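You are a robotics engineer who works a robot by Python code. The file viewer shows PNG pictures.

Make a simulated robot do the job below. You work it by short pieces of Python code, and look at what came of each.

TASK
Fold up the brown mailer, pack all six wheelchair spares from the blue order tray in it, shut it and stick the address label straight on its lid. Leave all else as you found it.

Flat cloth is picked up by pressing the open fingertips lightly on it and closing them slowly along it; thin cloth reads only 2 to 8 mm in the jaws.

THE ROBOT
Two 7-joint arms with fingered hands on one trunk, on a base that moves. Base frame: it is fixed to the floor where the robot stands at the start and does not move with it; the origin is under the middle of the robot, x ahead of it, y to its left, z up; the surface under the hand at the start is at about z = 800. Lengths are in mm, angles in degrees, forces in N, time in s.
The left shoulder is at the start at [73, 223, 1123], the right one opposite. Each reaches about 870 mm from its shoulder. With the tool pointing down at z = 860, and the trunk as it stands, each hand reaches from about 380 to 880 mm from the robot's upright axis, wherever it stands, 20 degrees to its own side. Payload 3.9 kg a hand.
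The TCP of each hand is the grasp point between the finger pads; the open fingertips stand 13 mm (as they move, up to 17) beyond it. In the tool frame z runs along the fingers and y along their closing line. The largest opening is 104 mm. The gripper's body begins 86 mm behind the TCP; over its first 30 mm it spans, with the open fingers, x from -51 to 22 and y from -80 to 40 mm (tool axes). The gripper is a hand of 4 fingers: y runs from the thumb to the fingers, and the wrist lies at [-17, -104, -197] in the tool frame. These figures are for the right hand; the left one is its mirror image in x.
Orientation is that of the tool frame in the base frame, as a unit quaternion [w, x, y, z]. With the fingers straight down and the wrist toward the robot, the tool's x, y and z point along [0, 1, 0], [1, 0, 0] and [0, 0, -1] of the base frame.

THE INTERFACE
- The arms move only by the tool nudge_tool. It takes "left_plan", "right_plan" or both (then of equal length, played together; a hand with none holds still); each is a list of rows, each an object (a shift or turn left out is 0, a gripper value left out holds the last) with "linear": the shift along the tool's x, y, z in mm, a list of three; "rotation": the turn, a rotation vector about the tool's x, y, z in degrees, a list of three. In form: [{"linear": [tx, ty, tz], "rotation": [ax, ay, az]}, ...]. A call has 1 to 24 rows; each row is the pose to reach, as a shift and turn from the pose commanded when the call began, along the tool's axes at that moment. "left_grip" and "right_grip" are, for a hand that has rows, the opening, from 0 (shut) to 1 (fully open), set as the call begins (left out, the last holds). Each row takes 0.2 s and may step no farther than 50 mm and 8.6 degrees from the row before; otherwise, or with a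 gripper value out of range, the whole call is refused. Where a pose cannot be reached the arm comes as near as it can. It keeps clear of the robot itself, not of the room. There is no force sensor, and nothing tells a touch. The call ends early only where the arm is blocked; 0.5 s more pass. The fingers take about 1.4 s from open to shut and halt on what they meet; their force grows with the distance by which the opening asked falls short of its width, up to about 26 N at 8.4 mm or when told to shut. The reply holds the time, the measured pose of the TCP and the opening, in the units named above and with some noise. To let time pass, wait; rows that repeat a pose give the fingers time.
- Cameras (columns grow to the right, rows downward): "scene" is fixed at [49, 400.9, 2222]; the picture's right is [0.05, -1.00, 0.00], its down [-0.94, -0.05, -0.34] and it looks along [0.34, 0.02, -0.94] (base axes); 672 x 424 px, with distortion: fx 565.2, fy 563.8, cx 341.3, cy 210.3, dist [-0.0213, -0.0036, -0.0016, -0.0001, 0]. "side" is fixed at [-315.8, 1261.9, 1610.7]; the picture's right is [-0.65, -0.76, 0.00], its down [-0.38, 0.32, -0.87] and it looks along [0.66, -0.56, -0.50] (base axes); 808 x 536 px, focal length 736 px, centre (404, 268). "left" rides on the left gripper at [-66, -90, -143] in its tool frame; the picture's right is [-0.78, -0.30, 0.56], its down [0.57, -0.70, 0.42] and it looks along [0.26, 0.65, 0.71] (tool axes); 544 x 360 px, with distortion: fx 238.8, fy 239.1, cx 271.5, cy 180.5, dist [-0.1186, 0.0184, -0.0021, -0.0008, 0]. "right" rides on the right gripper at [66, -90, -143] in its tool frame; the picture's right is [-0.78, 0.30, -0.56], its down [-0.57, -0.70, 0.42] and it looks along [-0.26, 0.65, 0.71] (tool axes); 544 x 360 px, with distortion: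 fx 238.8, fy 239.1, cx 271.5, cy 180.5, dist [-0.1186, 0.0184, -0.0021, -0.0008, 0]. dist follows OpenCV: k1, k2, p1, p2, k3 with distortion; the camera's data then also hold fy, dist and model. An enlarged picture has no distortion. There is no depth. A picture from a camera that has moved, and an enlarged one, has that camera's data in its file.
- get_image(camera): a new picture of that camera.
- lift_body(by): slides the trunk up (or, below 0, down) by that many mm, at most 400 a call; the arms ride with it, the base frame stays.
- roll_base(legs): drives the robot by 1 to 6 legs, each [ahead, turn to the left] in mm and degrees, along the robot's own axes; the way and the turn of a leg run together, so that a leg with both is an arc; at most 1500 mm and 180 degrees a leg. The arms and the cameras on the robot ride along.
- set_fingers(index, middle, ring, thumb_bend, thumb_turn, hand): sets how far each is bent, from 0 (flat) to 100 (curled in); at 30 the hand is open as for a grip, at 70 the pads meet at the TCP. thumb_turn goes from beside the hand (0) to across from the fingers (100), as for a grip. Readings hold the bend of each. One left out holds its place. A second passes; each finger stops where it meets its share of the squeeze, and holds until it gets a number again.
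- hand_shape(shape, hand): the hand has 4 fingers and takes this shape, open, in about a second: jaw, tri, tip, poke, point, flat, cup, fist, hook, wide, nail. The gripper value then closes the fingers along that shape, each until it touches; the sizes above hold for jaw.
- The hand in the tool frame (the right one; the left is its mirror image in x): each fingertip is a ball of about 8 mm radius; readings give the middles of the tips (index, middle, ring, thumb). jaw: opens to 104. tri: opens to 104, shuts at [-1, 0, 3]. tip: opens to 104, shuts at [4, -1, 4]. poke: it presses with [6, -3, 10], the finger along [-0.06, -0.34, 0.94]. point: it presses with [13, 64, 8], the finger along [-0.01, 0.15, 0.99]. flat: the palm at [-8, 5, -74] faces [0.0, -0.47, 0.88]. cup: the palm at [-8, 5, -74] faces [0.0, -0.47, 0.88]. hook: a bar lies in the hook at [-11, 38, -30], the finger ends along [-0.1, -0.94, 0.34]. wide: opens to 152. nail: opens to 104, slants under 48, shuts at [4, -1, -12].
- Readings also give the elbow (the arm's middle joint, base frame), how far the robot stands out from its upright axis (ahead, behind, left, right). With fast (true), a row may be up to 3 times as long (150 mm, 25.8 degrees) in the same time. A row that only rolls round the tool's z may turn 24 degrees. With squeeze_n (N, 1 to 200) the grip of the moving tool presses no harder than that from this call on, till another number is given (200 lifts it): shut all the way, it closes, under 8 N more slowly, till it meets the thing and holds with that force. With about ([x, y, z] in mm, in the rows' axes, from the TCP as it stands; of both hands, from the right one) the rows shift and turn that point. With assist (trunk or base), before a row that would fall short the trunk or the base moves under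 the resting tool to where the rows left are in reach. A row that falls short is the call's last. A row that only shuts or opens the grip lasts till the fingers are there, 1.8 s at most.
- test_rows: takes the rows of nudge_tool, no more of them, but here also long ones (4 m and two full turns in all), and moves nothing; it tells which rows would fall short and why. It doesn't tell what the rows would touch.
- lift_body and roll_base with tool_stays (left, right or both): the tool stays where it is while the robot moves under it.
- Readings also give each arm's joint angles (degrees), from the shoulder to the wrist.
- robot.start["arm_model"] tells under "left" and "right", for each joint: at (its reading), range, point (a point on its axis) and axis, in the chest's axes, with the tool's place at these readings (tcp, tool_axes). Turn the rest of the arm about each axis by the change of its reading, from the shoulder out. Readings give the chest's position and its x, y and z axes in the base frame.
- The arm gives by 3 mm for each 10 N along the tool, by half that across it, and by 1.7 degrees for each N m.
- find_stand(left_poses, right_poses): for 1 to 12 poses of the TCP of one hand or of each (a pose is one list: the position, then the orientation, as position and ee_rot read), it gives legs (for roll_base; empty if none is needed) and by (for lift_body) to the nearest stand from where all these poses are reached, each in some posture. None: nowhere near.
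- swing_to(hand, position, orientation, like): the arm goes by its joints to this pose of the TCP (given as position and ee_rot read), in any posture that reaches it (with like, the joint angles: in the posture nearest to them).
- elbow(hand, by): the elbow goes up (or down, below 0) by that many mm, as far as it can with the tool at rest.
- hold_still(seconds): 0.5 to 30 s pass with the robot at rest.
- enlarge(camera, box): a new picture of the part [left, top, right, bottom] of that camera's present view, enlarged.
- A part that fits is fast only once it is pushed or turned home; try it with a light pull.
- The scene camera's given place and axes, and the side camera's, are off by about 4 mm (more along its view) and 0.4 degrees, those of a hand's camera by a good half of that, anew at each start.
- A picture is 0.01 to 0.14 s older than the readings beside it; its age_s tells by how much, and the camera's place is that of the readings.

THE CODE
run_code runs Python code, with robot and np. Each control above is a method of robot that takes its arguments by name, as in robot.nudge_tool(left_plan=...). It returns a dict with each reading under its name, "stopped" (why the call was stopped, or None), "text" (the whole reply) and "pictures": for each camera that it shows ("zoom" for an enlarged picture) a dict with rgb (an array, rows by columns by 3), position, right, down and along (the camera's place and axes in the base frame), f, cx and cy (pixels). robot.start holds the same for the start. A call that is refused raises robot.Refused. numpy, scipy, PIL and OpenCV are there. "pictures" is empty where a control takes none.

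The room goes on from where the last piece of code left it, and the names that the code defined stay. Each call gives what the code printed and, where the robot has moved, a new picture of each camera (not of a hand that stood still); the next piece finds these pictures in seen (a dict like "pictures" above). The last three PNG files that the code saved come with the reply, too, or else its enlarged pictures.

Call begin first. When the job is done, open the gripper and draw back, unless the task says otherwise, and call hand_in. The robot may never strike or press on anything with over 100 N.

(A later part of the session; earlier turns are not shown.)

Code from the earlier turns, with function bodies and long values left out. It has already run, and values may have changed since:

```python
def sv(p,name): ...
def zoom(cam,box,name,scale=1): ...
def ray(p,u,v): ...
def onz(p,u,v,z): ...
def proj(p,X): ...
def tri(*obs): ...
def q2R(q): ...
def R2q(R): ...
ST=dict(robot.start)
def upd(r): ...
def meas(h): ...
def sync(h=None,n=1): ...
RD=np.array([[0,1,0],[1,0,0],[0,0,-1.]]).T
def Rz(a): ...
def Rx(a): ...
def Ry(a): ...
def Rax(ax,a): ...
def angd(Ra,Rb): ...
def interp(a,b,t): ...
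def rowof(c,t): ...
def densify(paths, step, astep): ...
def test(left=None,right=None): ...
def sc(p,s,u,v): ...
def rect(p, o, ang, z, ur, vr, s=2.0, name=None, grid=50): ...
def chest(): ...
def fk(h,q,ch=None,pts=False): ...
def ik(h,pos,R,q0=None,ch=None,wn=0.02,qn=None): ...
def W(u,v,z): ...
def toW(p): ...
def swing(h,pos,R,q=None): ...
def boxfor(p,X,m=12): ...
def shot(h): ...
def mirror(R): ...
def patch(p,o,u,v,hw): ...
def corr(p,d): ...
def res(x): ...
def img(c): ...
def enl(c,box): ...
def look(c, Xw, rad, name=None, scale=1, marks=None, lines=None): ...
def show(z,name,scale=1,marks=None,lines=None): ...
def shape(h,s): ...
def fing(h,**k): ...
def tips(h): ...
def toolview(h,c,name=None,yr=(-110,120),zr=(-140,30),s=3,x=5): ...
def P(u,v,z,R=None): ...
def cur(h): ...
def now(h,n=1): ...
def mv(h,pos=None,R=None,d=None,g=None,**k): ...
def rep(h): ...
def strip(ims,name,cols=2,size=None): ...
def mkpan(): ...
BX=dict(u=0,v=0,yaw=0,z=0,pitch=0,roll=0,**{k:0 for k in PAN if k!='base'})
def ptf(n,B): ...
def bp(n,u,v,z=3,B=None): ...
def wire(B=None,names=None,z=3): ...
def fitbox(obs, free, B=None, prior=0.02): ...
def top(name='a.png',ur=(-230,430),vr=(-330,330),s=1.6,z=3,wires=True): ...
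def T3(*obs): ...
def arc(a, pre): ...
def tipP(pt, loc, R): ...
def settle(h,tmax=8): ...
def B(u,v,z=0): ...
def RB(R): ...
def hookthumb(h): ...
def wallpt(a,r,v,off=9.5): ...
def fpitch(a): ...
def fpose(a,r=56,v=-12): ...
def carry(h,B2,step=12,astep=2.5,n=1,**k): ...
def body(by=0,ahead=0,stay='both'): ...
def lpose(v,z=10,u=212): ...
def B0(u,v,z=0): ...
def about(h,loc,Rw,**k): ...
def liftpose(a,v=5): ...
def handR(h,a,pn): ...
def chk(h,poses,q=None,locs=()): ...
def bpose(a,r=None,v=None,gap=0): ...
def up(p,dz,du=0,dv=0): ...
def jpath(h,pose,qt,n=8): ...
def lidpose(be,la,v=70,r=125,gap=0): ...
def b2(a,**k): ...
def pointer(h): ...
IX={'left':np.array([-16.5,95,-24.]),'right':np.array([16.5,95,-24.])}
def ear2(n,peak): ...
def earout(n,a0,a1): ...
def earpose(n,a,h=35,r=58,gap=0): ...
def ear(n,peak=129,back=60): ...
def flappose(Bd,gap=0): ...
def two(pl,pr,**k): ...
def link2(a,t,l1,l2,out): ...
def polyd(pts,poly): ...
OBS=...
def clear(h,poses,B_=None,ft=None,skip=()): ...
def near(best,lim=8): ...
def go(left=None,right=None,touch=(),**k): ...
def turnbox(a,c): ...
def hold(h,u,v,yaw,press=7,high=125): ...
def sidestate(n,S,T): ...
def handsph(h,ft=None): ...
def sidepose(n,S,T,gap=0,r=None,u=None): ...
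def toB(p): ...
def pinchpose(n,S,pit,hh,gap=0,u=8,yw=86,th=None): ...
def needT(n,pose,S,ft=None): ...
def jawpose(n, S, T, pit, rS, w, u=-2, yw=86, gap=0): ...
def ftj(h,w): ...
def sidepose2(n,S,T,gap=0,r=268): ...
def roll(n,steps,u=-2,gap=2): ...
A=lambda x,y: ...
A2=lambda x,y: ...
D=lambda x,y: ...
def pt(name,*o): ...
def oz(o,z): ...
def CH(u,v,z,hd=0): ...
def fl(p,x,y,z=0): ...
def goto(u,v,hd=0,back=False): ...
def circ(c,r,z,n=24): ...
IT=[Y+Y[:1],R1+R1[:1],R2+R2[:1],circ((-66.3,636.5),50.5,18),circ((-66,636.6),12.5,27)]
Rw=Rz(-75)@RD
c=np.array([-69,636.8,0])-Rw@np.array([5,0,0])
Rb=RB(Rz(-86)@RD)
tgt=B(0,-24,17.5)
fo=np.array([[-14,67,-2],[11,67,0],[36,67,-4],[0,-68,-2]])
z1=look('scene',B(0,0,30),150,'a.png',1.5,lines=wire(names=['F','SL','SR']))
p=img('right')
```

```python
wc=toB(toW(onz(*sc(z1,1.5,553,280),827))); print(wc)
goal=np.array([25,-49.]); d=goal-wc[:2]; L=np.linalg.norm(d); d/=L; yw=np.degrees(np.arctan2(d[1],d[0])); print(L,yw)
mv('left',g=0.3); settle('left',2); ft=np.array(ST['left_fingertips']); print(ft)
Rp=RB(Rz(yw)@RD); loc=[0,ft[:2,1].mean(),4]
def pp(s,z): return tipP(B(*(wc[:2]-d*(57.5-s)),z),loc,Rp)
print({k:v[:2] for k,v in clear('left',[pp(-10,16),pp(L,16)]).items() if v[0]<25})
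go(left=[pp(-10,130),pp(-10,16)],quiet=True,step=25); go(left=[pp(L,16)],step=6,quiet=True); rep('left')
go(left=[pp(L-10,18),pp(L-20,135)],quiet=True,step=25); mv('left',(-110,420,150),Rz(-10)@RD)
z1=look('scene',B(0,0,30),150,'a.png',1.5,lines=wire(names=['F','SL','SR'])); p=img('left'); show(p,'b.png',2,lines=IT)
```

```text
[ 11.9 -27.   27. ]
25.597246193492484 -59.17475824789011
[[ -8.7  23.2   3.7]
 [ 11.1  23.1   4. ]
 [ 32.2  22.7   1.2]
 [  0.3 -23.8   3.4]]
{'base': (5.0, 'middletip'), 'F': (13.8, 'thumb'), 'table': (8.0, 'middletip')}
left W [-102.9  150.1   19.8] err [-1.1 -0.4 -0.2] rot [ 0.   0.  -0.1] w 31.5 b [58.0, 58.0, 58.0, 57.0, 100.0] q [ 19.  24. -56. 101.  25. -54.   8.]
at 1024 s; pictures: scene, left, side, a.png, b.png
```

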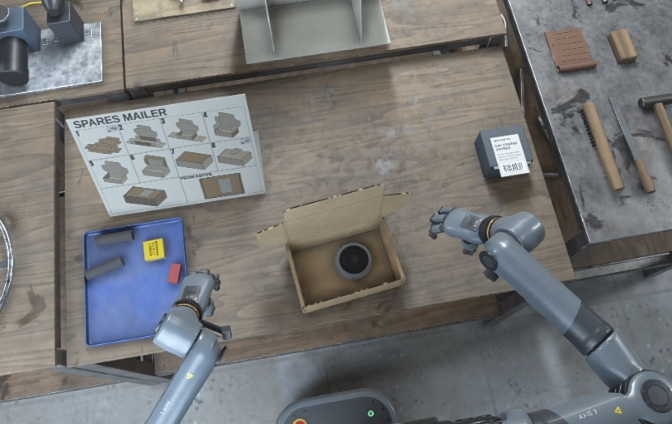

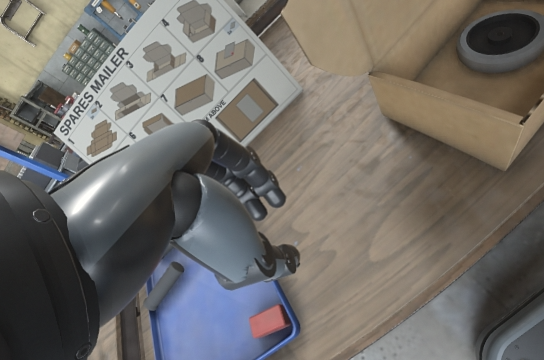

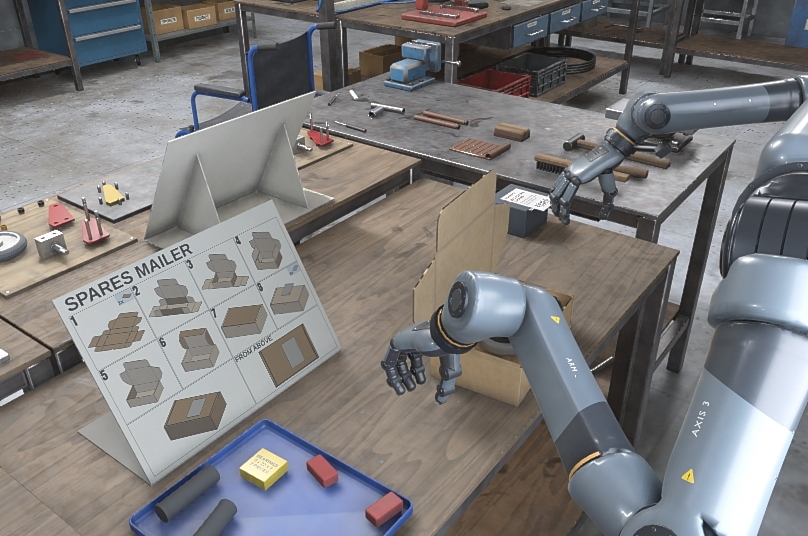

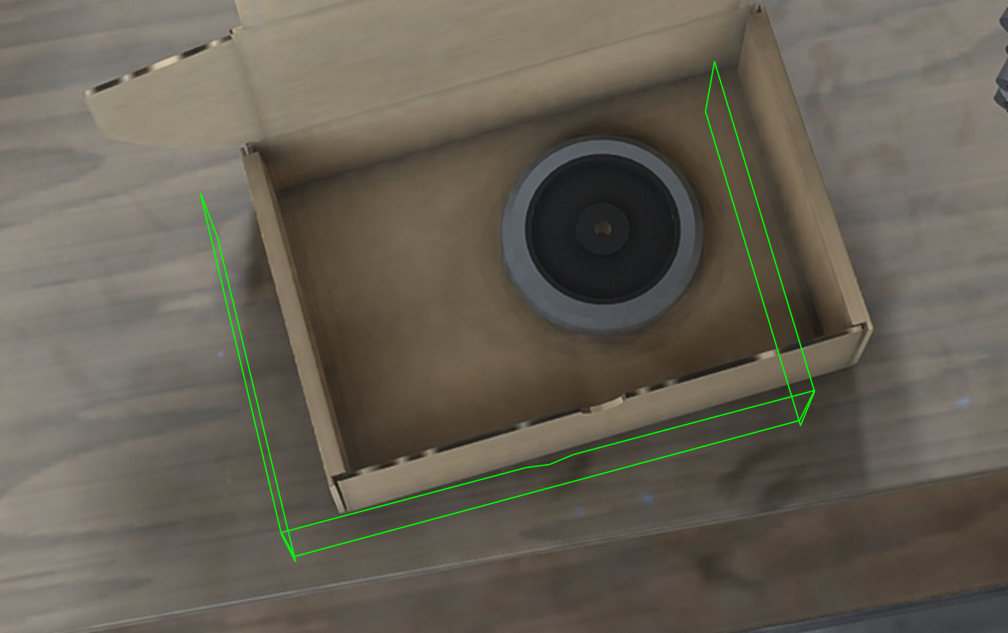

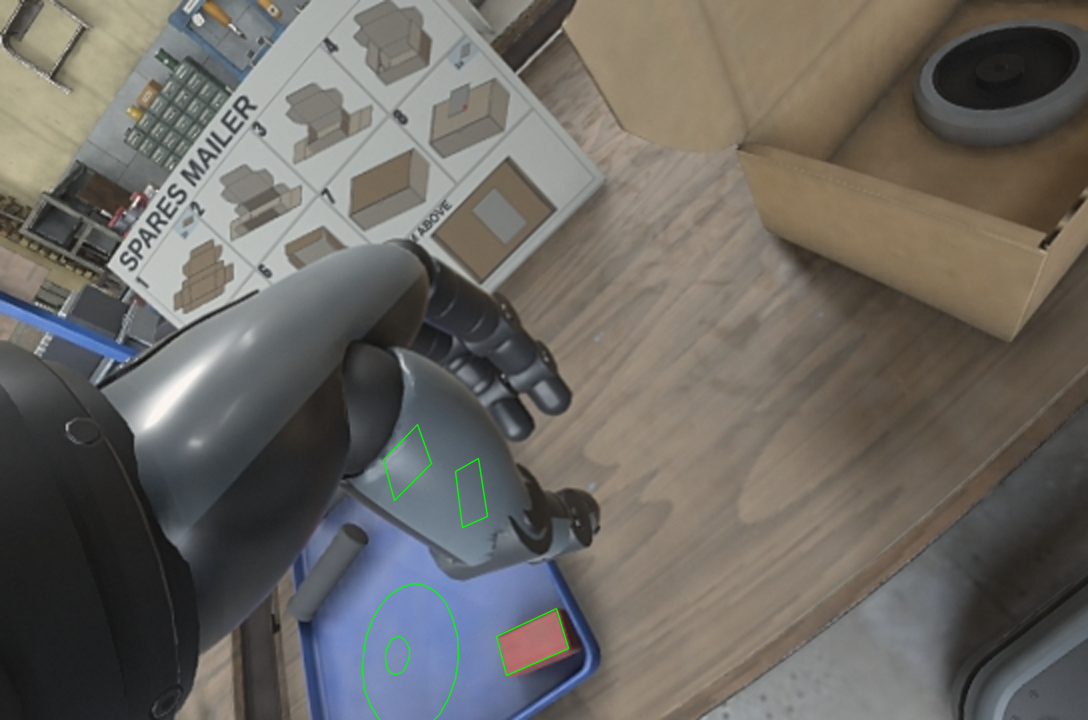

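```python
def boxfit(*o,free=('u','v','yaw')):
    b=fitbox(list(o),list(free)); BX.update(b)
boxfit((z1,1.5,873,330,'SR',-82,-205,0),(z1,1.5,763,7,'SR',82,-205,0),(z1,1.5,330,486,'SL',-82,205,0),(z1,1.5,242,147,'SL',82,205,0))
wc=toB(toW(onz(*sc(z1,1.5,603,229),827))); print(wc)
Rs=RB(Rz(85)@Ry(-22)@RD)
def stop(g,z=28): return tipP(B(5,-129.5-8-g,z),[-11,39.5,4],Rs)
print({k:v[:2] for k,v in clear('right',[stop(0)]).items() if v[0]<25},test(right=[stop(40,120),stop(0)])['text'][:100])
go(right=[stop(50,130),stop(15)],quiet=True); go(right=[stop(1.5)],touch=('SR',),step=5,quiet=True); rep('right')
d=np.array([0.12,-1]); d/=np.linalg.norm(d); Rp=RB(Rz(-80)@RD); L=20
def pp(s,z): return tipP(B(*(wc[:2]-d*(57.5+8-s)),z),loc,Rp)
print({k:v[:2] for k,v in clear('left',[pp(-6,16),pp(L,16)]).items() if v[0]<25})
go(left=[P(-130,300,150,Rz(-50)@RD),pp(-6,130),pp(-6,16)],quiet=True,step=25); go(left=[pp(L+2,16)],step=5,quiet=True); rep('left'); rep('right')
go(left=[pp(L-10,18),pp(L-15,135),P(-130,300,150,Rz(-50)@RD),P(-110,420,150,Rz(-10)@RD)],quiet=True,step=28)
z1=look('scene',B(0,0,30),150,'a.png',1.5,lines=wire(names=['F','SL','SR']))
```

```text
{'u': -63.9, 'v': 104.2, 'yaw': 5.2} res [-1.2  0.2  0.  -0.1  0.6 -0.9  0.5  0.9]
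[ 11.5 -28.5  27. ]
{'base': (18.9, 'indextip'), 'eFR': (3.4, 'indextip'), 'eBR': (2.8, 'middle'), 'SR': (-1.5, 'middle'), 'tR': (0.4, 'middle'), 'IR': (5.5, 'middle'), 'table': (-8.0, 'thumbtip')} every row is in reach
right fingertips at the last pose, as now bent (base frame): [[435.0, 276.0, 8
Traceback (most recent call last):
  File "code146", line 8, in <module>
    go(right=[stop(50,130),stop(15)],quiet=True); go(right=[stop(1.5)],touch=('SR',),step=5,quiet=True); rep('right')
    ~~^^^^^^^^^^^^^^^^^^^^^^^^^^^^^^^^^^^^^^^^^^
  File "code90", line 54, in go
    if bad: raise RuntimeError('%s would touch %s of %d'%(h,bad,len(d)))
            ^^^^^^^^^^^^^^^^^^^^^^^^^^^^^^^^^^^^^^^^^^^^^^^^^^^^^^^^^^^^
RuntimeError: right would touch {'table': (-8.0, 'thumbtip', 26)} of 27
at 1024 s; pictures: scene, side
```

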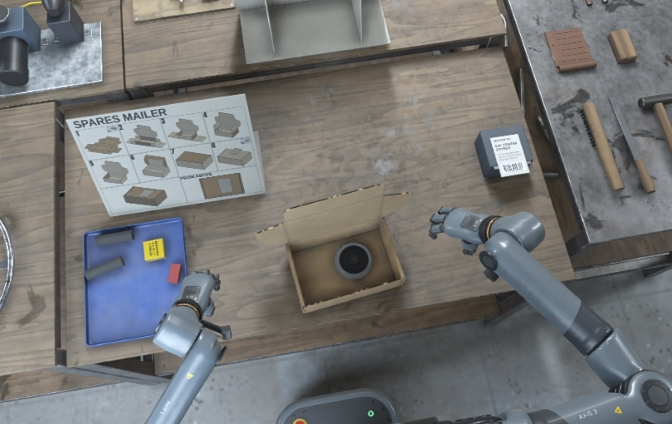

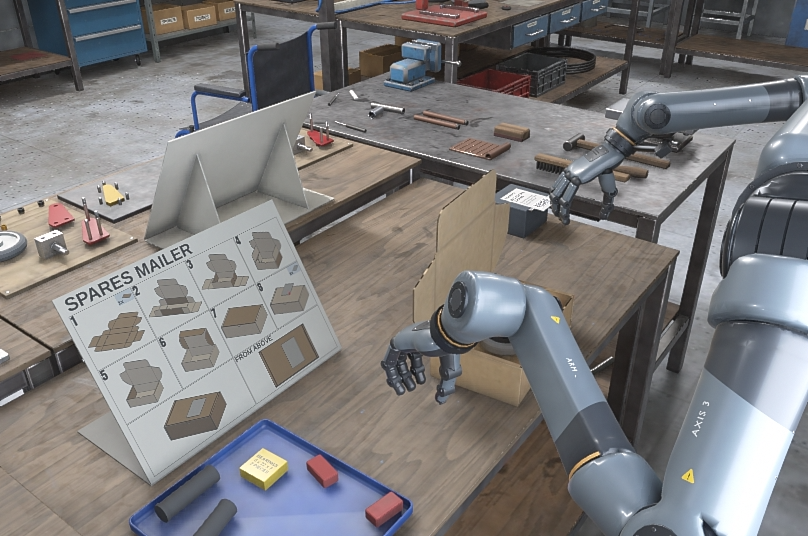

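```python
def stop(g,z=46): return tipP(B(5,-129.5-8-g,z),[-11,39.5,4],Rs)
go(right=[stop(50,130),stop(15)],quiet=True); go(right=[stop(1.5)],touch=('SR','tR'),step=5,quiet=True); rep('right')
d=np.array([0.12,-1]); d/=np.linalg.norm(d); Rp=RB(Rz(-80)@RD); L=20
def pp(s,z): return tipP(B(*(wc[:2]-d*(57.5+8-s)),z),loc,Rp)
print({k:v[:2] for k,v in clear('left',[pp(-6,16),pp(L,16)]).items() if v[0]<25})
go(left=[P(-130,300,150,Rz(-50)@RD),pp(-6,130),pp(-6,16)],quiet=True,step=25); go(left=[pp(L+2,16)],step=5,quiet=True); rep('left'); rep('right')
go(left=[pp(L-10,18),pp(L-15,135),P(-130,300,150,Rz(-50)@RD),P(-110,420,150,Rz(-10)@RD)],quiet=True,step=28)
z1=look('scene',B(0,0,30),150,'a.png',1.5,lines=wire(names=['F','SL','SR']))
```

```text
right W [-57.5 -73.2  33.5] err [-0.1 -1.2 -1.4] rot [-0.3 -0.  -0.1] w 61.4 b [47.0, 47.0, 46.0, 46.0, 100.0] q [ 24.  44. -23.  65. 110. -82. -97.]
{'base': (4.1, 'middletip'), 'eFL': (9.1, 'thumb'), 'eBL': (13.8, 'thumb'), 'SL': (11.5, 'thumb'), 'tL': (7.2, 'thumb'), 'IL': (4.5, 'thumb'), 'table': (7.1, 'middletip')}
left W [-68.8 141.4  19.7] err [-3.8 -0.3 -0.3] rot [-0.   0.2  0.1] w 31.6 b [58.0, 58.0, 58.0, 57.0, 100.0] q [ 31.  23. -55.  90.  51. -53. -21.]
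right W [-57.6 -73.4  33.8] err [-0.3 -1.4 -1.1] rot [-0.3 -0.1 -0.2] w 61.7 b [47.0, 46.0, 46.0, 46.0, 100.0] q [ 24.  44. -23.  65. 110. -82. -97.]
at 1038 s; pictures: scene, right, side, a.png
```

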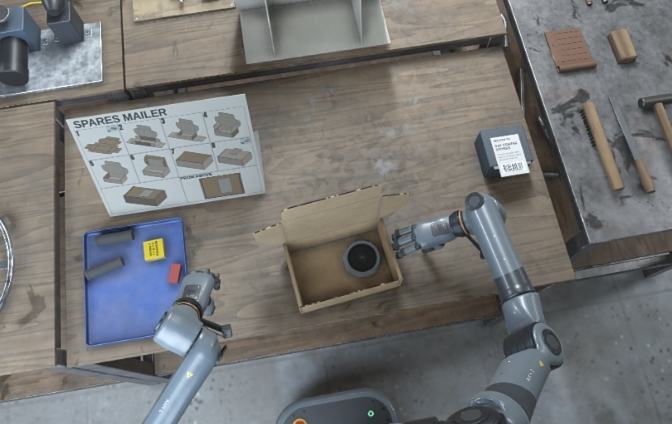

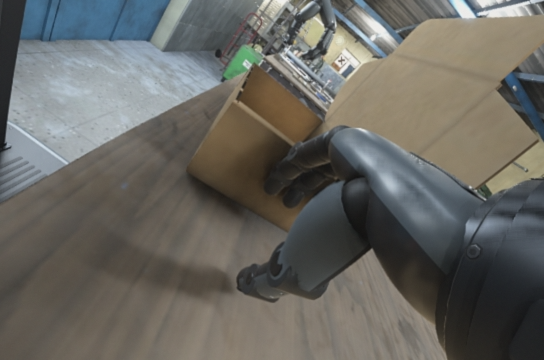

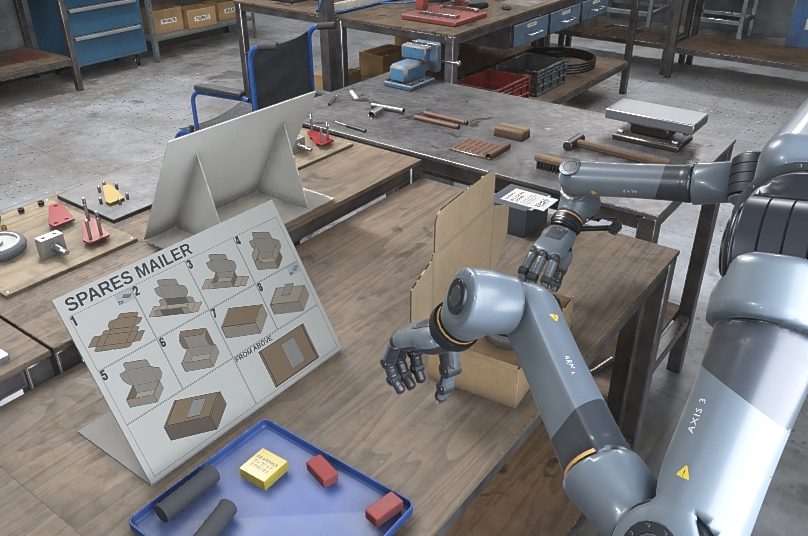

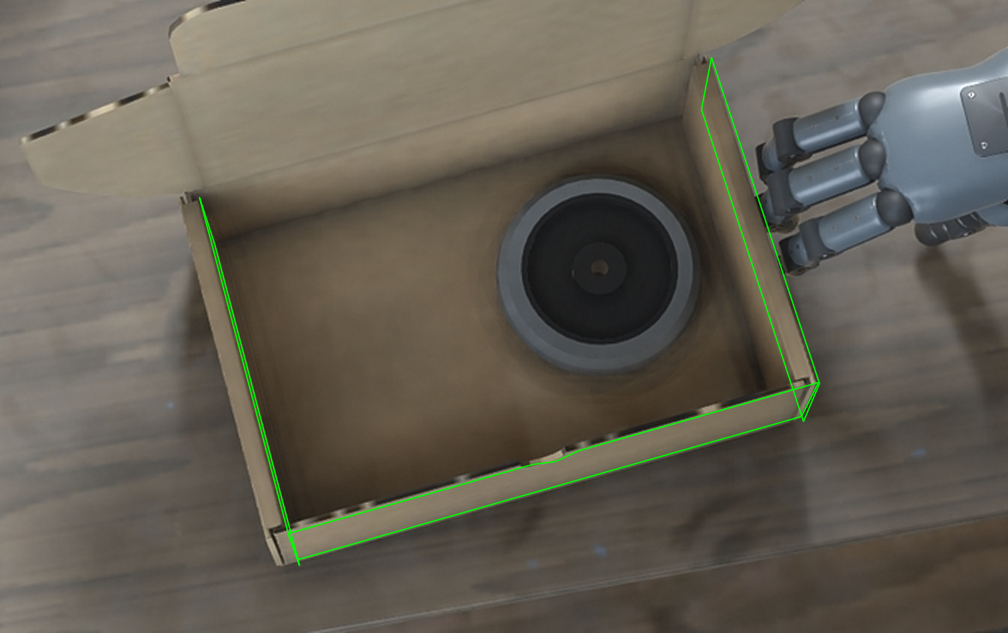

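```python
go(right=[stop(25),stop(70,150),P(-90,-160,190,Rz(45)@RD)],touch=('SR','tR'),quiet=True)
z1=look('scene',B(0,0,30),150,'a.png',1.5)
Rg=Rz(13)@RD; gc=np.array([47.5,705.5,0])-Rg@np.array([7,0,0])
mv('left',(-20,600,140),Rz(5)@RD,g=0.5); mv('left',gc+[0,0,70],Rg); settle('left',1)
def cyl(a,b,r=15,z=18):
    a=np.array([*a,z],float); b=np.array([*b,z],float); n=np.cross(b-a,[0,0,1]); n*=r/np.linalg.norm(n); return [a+n,b+n,b-n,a-n,a+n]
G1=cyl((125.5,629),(126.5,723)); G2=cyl((60.4,660),(39.2,751))
p=img('left'); show(p,'b.png',2,lines=[G1,G2]); z3=look('scene',(60,690,20),110,'c.png',1.3,lines=[G1,G2])
```

```text
at 1045 s; pictures: scene, right, left, side, a.png, b.png, c.png
```

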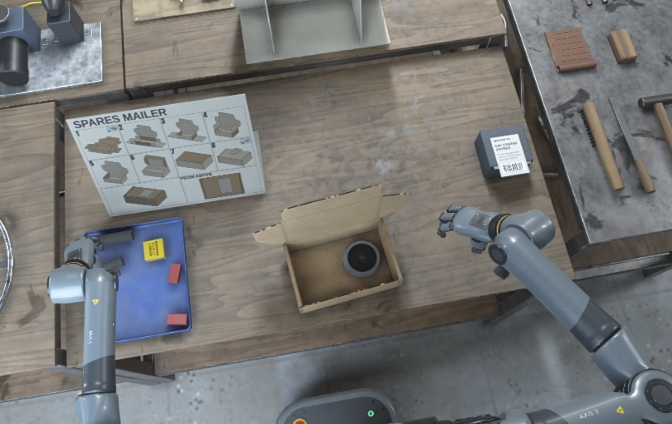

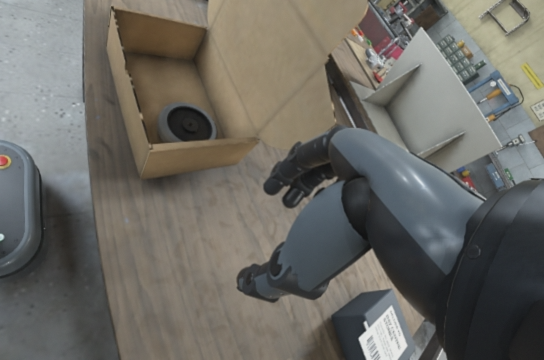

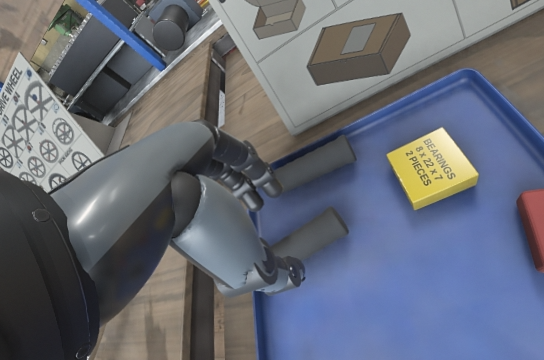

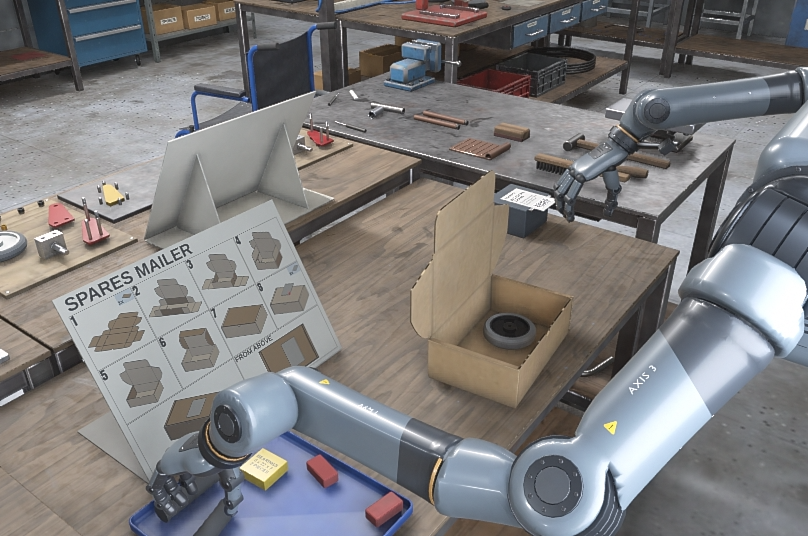

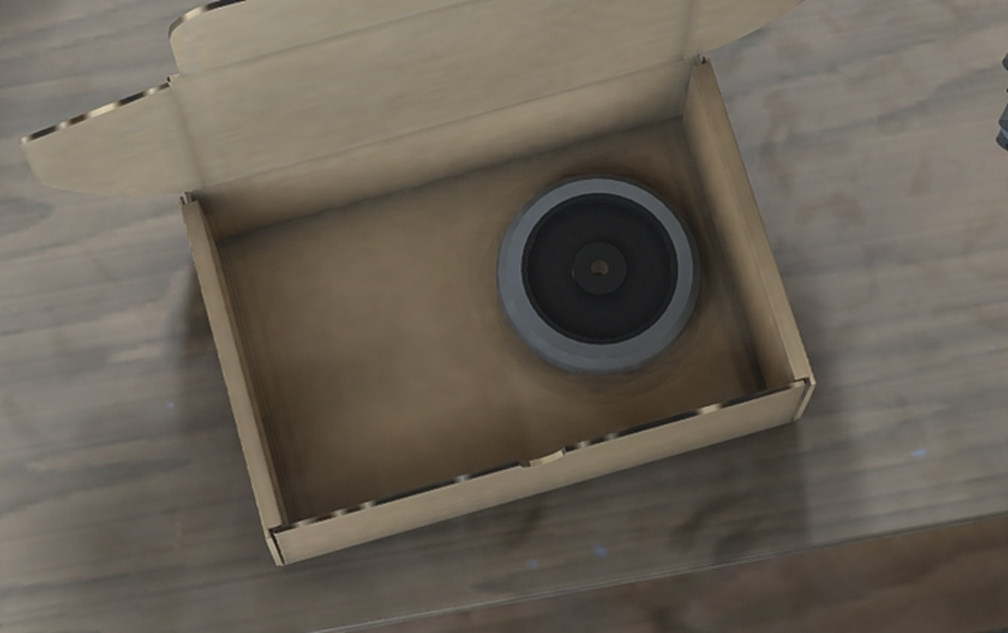

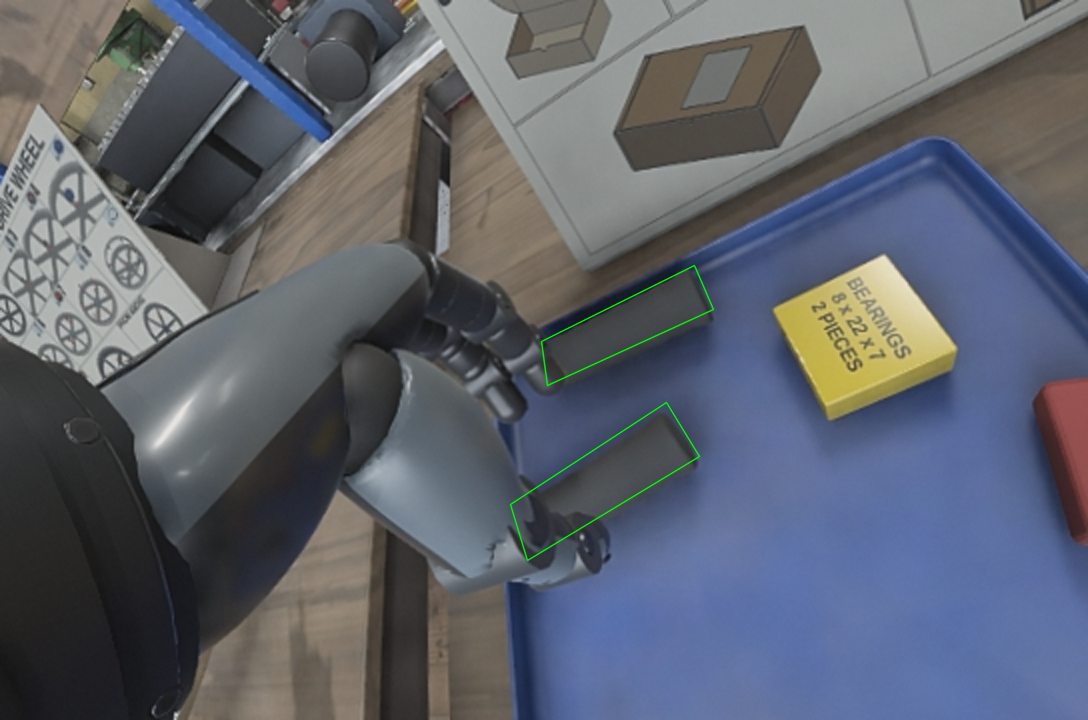

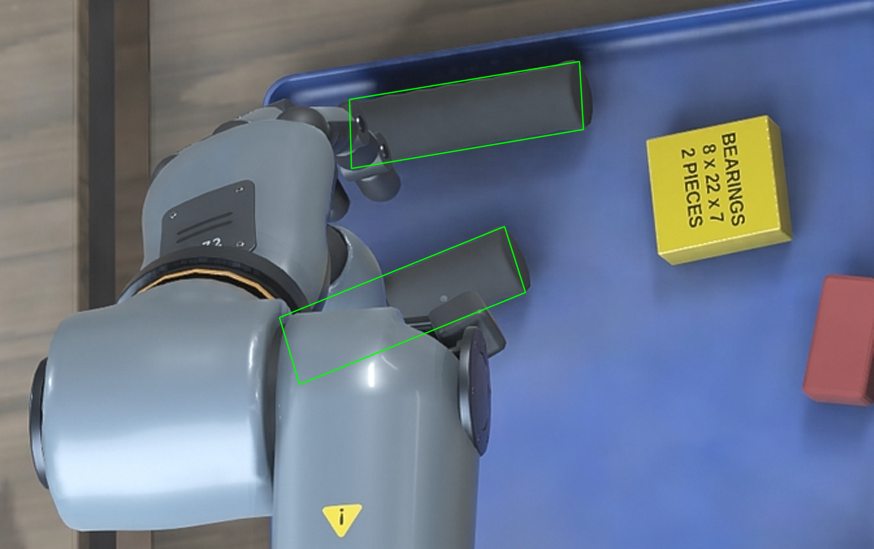

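```python
boxfit((z1,1.5,815,383,'SR',-82,-205,0),(z1,1.5,708,58,'SR',82,-205,0),(z1,1.5,266,536,'SL',-82,205,0),(z1,1.5,181,196,'SL',82,205,0))
wc=toB(toW(onz(*sc(z1,1.5,599,267),827))); print(wc)
mv('left',gc+[0,-2,21.5],step=12); mv('left',g=0.05,squeeze_n=10); settle('left',2); rep('left'); print(ST['left_fingertips'])
mv('left',d=(0,0,25),step=8); mv('left',d=(-20,0,80)); rep('left')
Rb=RB(RD); ft=np.array(ST['left_fingertips'])
for u in (20,26,32): print(u,{k:v[:2] for k,v in clear('left',[P(*B(u,40,22),Rb)],ft=ftj('left',30)).items() if v[0]<25})
p=img('left'); show(p,'b.png',2)
```

```text
{'u': -63.1, 'v': 109.6, 'yaw': 4.7} res [-1.   0.6 -0.2 -0.4  0.8 -0.4  0.4  0.3]
[ 10.7 -55.4  27. ]
left W [ 48.3 695.7  21.3] err [-0.7 -0.9 -0.2] rot [-0.4  0.1 -0.1] w 21.7 b [63.0, 63.0, 64.0, 60.0, 100.0] q [ 16.  43. -14.  68.  35. -45.  18.]
[[-8.0, 17.9, 4.0], [11.2, 17.0, 3.5], [31.5, 16.0, -0.2], [-0.2, -23.2, 2.5]]
left W [ 32.1 697.2 125.3] err [ 3.1  0.5 -1.2] rot [-0.2  0.1 -0.1] w 21.6 b [63.0, 63.0, 63.0, 60.0, 100.0] q [ 10.  52.  -7.  88.  40. -58.  22.]
20 {'base': (7.0, 'indextip'), 'B': (-1.3, 'middle'), 'lid': (7.8, 'middle'), 'table': (10.0, 'indextip')}
26 {'base': (7.0, 'indextip'), 'B': (-7.3, 'middle'), 'lid': (2.8, 'middle'), 'table': (10.0, 'indextip')}
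32 {'base': (7.0, 'indextip'), 'B': (-10.6, 'ring'), 'lid': (-1.2, 'ring'), 'table': (10.0, 'indextip')}
at 1050 s; pictures: scene, left, side, b.png
```

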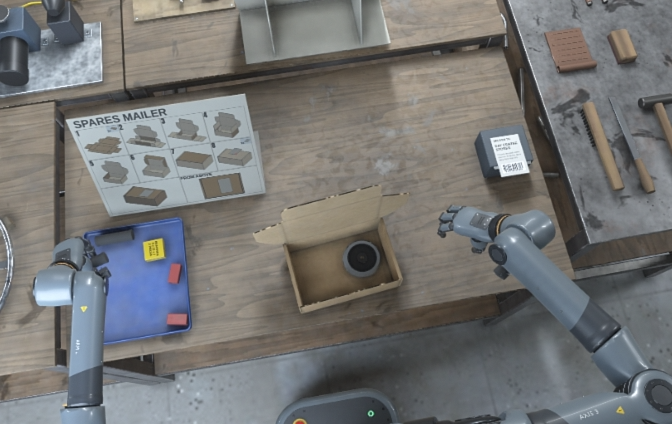

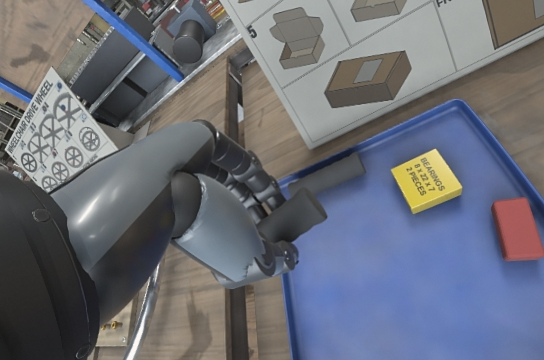

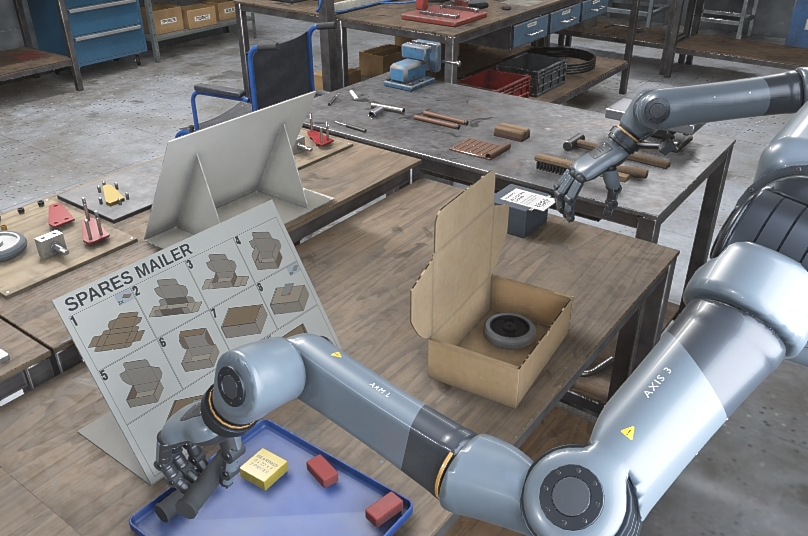

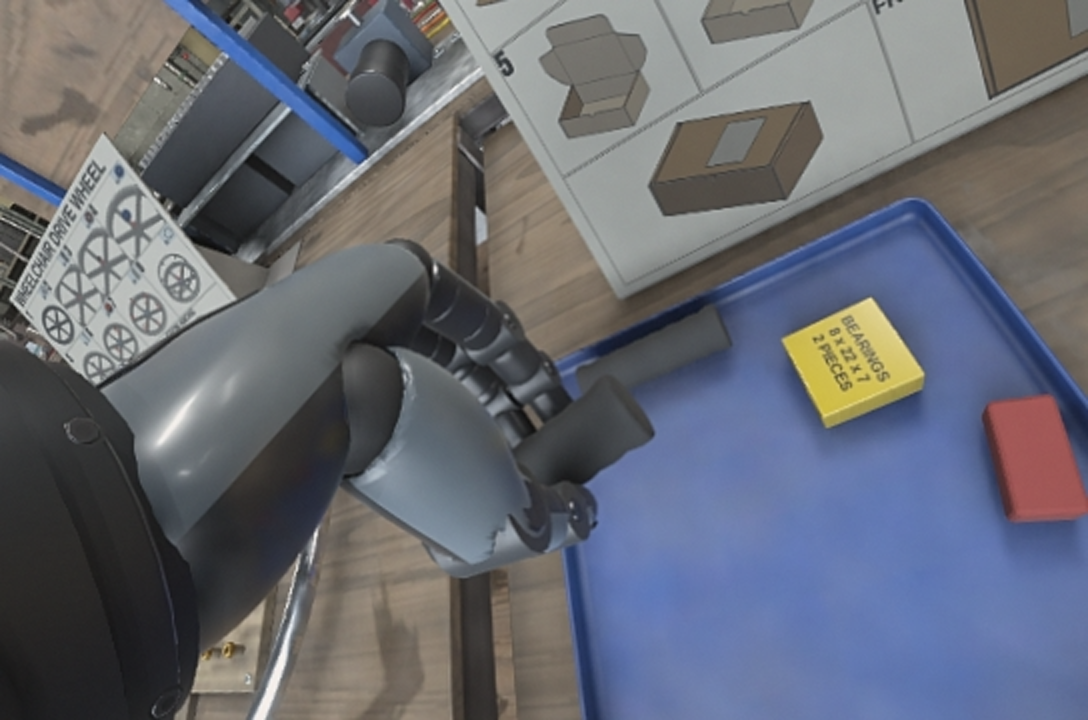

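```python
Rb=RB(Ry(-14)@RD); CL=[9,-3,3.5]
def cp(u,v,z,R=None): return tipP(B(u,v,z),CL,Rb if R is None else R)
for u in (20,26,32): print(u,{k:v[:2] for k,v in clear('left',[cp(u,50,18.5)],ft=ftj('left',27)).items() if v[0]<25})
go(left=[P(-60,600,135,Rz(8)@RD),P(-110,380,140,Rb),cp(-20,60,135),cp(15,50,110)],quiet=True,step=30); 
go(left=[cp(22,50,40)],quiet=True,step=18); go(left=[cp(24,50,18.5)],quiet=True,step=5,touch=('base',)); rep('left')
mv('left',g=0.36,squeeze_n=200,touch='all'); settle('left',2)
go(left=[cp(22,50,50),cp(5,55,135),P(-110,380,140,Rb),P(-20,600,140,RD)],quiet=True,step=25,touch=('base','table'))
z1=look('scene',B(0,0,30),150,'a.png',1.5,lines=wire(names=['F','SL','SR']))
```

```text
20 {'base': (2.2, 'thumbtip'), 'F': (23.9, 'wrist'), 'B': (8.5, 'middle'), 'lid': (12.5, 'middle'), 'table': (5.2, 'thumbtip')}
26 {'base': (2.2, 'thumbtip'), 'B': (2.5, 'middle'), 'lid': (7.8, 'middle'), 'table': (5.2, 'thumbtip')}
32 {'base': (2.2, 'thumbtip'), 'B': (-3.5, 'middle'), 'lid': (3.6, 'ring'), 'table': (5.2, 'thumbtip')}
left W [-41.8 153.2  21.7] err [-1.3  0.6 -0.9] rot [-0.2  0.1 -0.2] w 21.7 b [63.0, 63.0, 64.0, 60.0, 100.0] q [ 20.  12. -63.  83. -28. -69.  84.]
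at 1068 s; pictures: scene, left, side, a.png
```

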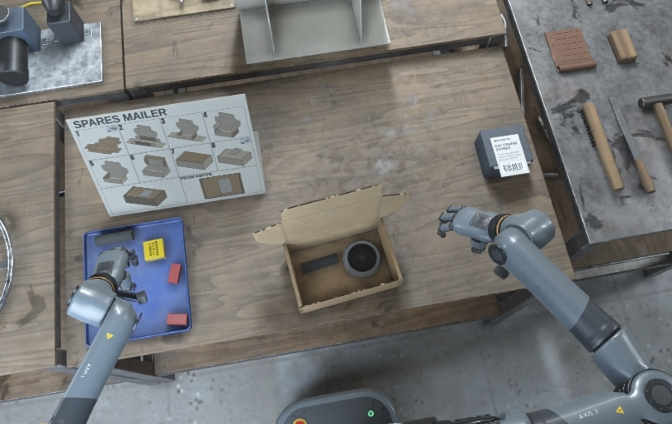

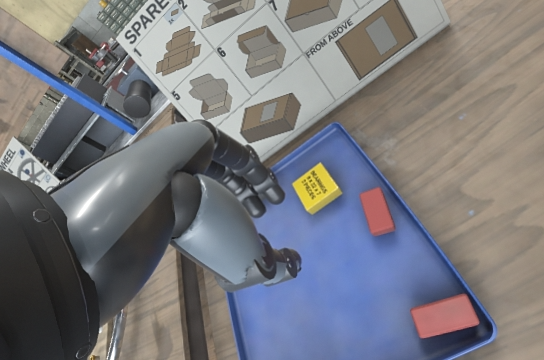

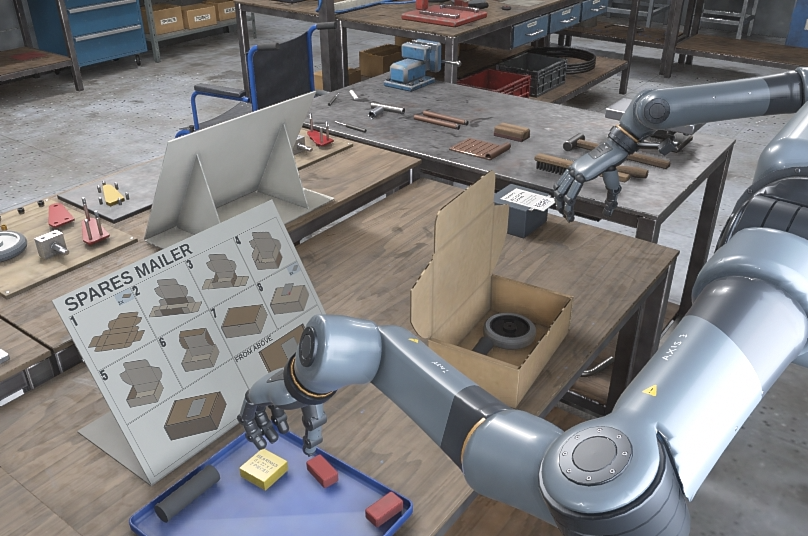

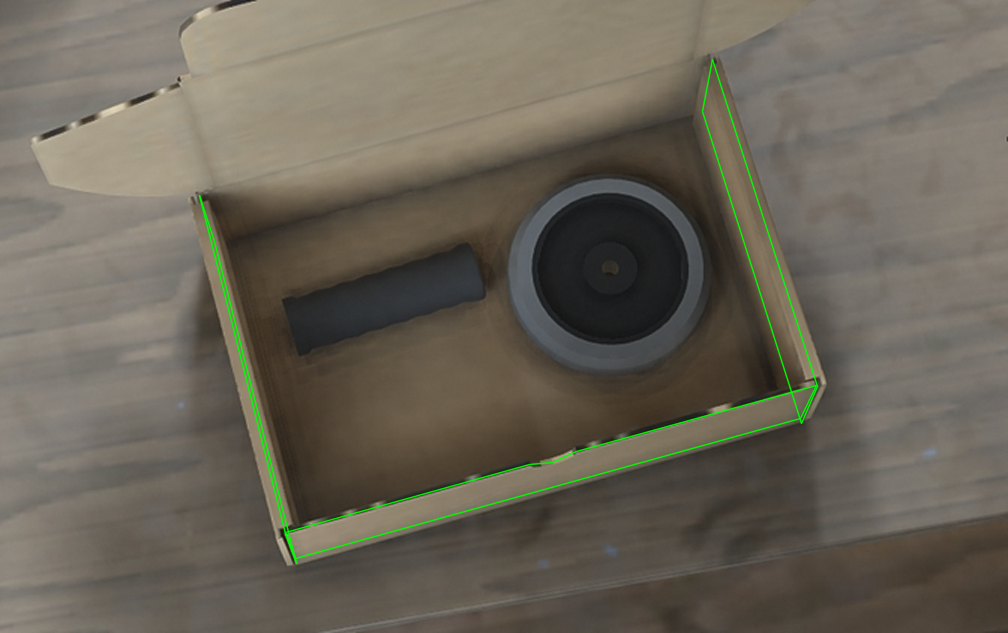

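```python
mv('left',(102,668,110),RD,g=0.6); settle('left',1); mv('left',(102,668,50),step=20); mv('left',(101,668,35),step=6); rep('left')
mv('left',(94,668,29),step=4); mv('left',(84,668,22),step=4); rep('left')
p=img('left'); show(p,'a.png',2,lines=[G1])
mv('left',(96,668,22),g=0.42,step=6); mv('left',g=0.05,squeeze_n=10); settle('left',2); rep('left'); print(ST['left_fingertips'])
mv('left',d=(0,0,25),step=8); mv('left',d=(-40,0,80)); rep('left')
p=img('left'); show(p,'b.png',2)
```

```text
left W [100.4 669.   34.2] err [-0.6  1.  -0.8] rot [-0.1  0.3 -0.2] w 62.3 b [46.0, 46.0, 46.0, 47.0, 100.0] q [ 32.  50. -35.  57.  60. -37.   4.]
left W [ 86.5 668.5  31. ] err [2.5 0.5 9. ] rot [-0.1 -0.8 -0.1] w 62.2 b [46.0, 46.0, 46.0, 46.0, 100.0] q [ 28.  53. -36.  62.  58. -35.   8.]
left W [ 94.5 667.8  21.3] err [-1.5 -0.2 -0.7] rot [ 0.   0.2 -0.1] w 28.5 b [59.0, 59.0, 59.0, 60.0, 100.0] q [ 31.  50. -37.  57.  60. -35.   5.]
[[-8.9, 22.0, 3.5], [10.9, 21.8, 4.0], [30.3, 21.7, 0.2], [0.5, -18.3, 1.5]]
left W [ 57.2 670.2 127.5] err [1.2 2.2 0.5] rot [ 0.   0.2 -0.1] w 27.7 b [60.0, 60.0, 59.0, 60.0, 100.0] q [ 20.  67. -28.  85.  59. -45.  18.]
at 1083 s; pictures: scene, left, side, a.png, b.png
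```

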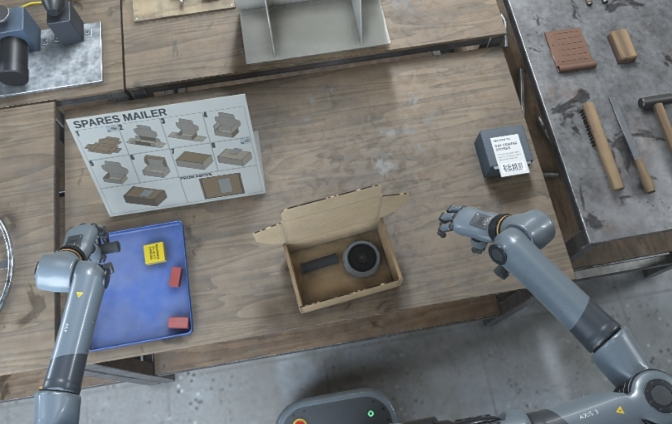

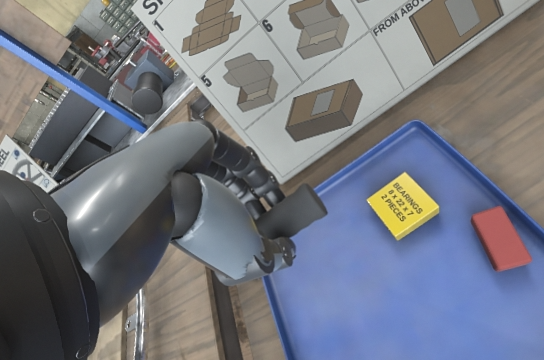

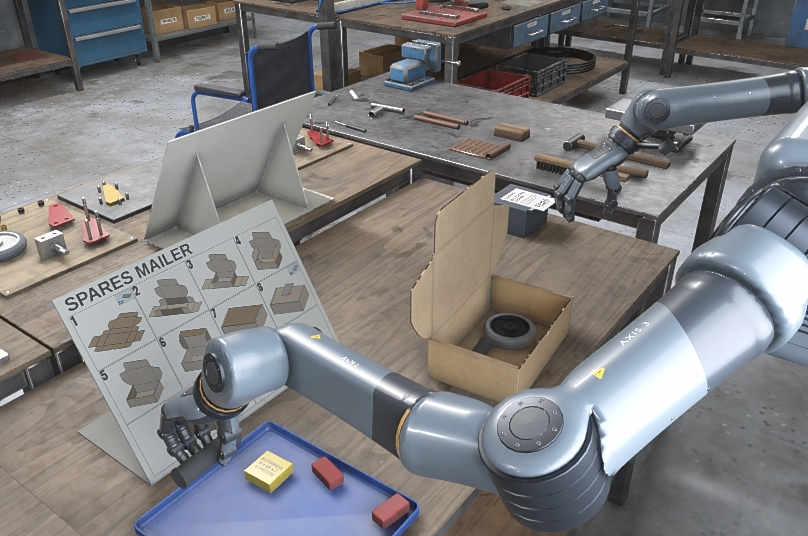

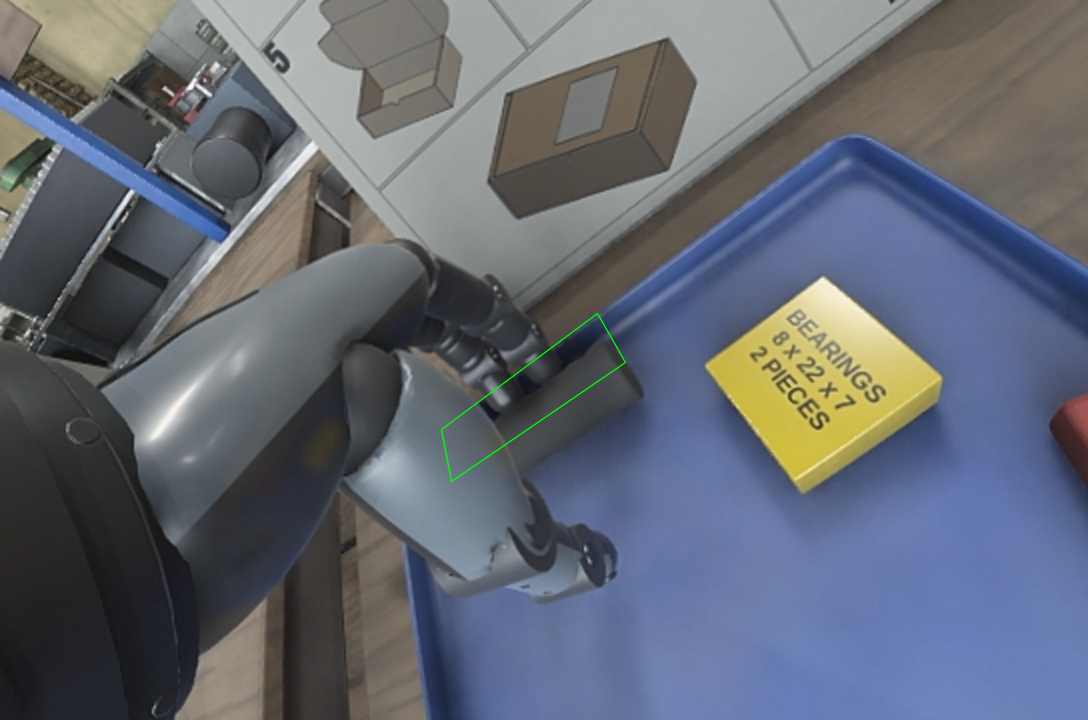

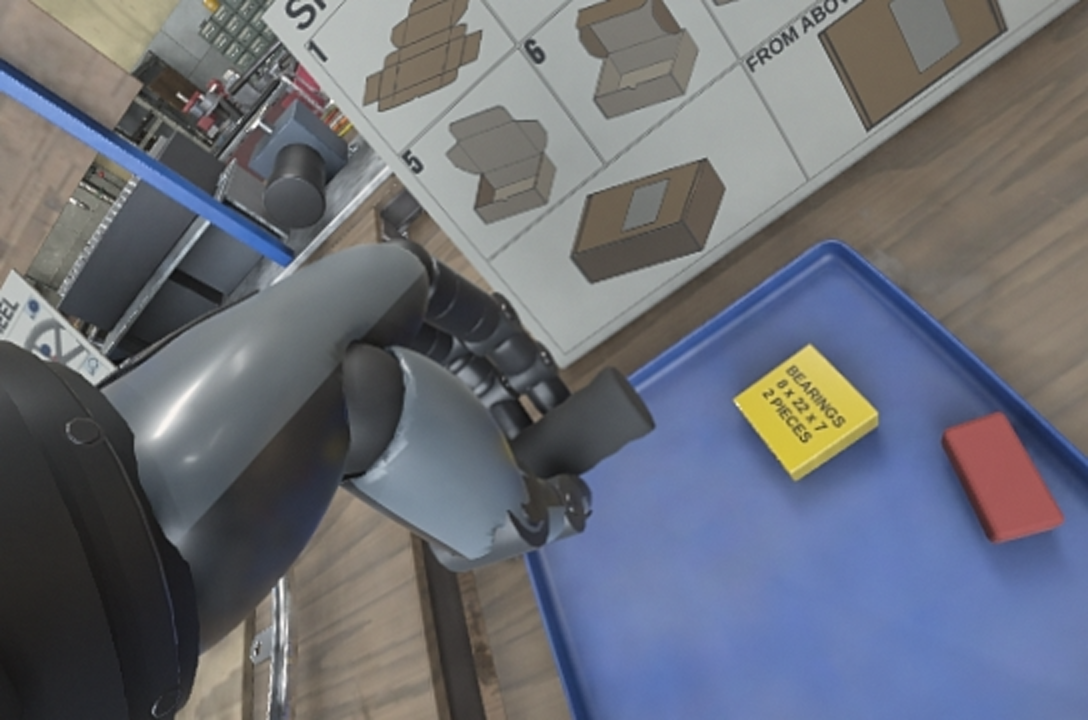

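```python
pointer('right')
for pit in (10,20,30):
  for yw in (0,25):
    Rp=RB(Rz(yw)@Ry(pit)@RD); ps=[tipP(B(u,55,z),IX['right'],Rp) for u,z in ((-8,130),(-8,13),(38,15))]
    print(pit,yw,{k:v[:2] for k,v in clear('right',densify({'right':ps},8,4)['right'][-25:]).items() if v[0]<20},test(right=ps)['text'][:40])
```

```text
[[16.2, 94.7, -24.0], [-10.9, -6.7, -56.7], [-29.8, -10.1, -61.5], [19.0, 29.5, -25.5]]
10 0 {'base': (2.1, 'indextip'), 'F': (-12.1, 'thumb'), 'table': (5.1, 'indextip')} every row is in reach
right fingertips a
10 25 {'base': (2.1, 'indextip'), 'F': (-9.7, 'thumb'), 'table': (5.1, 'indextip')} every row is in reach
right fingertips a
20 0 {'base': (2.1, 'indextip'), 'F': (-11.0, 'thumb'), 'table': (5.1, 'indextip')} every row is in reach
right fingertips a
20 25 {'base': (2.1, 'indextip'), 'F': (-9.8, 'thumb'), 'table': (5.1, 'indextip')} every row is in reach
right fingertips a
30 0 {'base': (2.1, 'indextip'), 'F': (-9.2, 'thumb'), 'table': (5.1, 'indextip')} every row is in reach
right fingertips a
30 25 {'base': (2.1, 'indextip'), 'F': (-5.2, 'thumb'), 'table': (5.1, 'indextip')} every row is in reach
right fingertips a
at 1090 s; pictures: scene, right, side
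```

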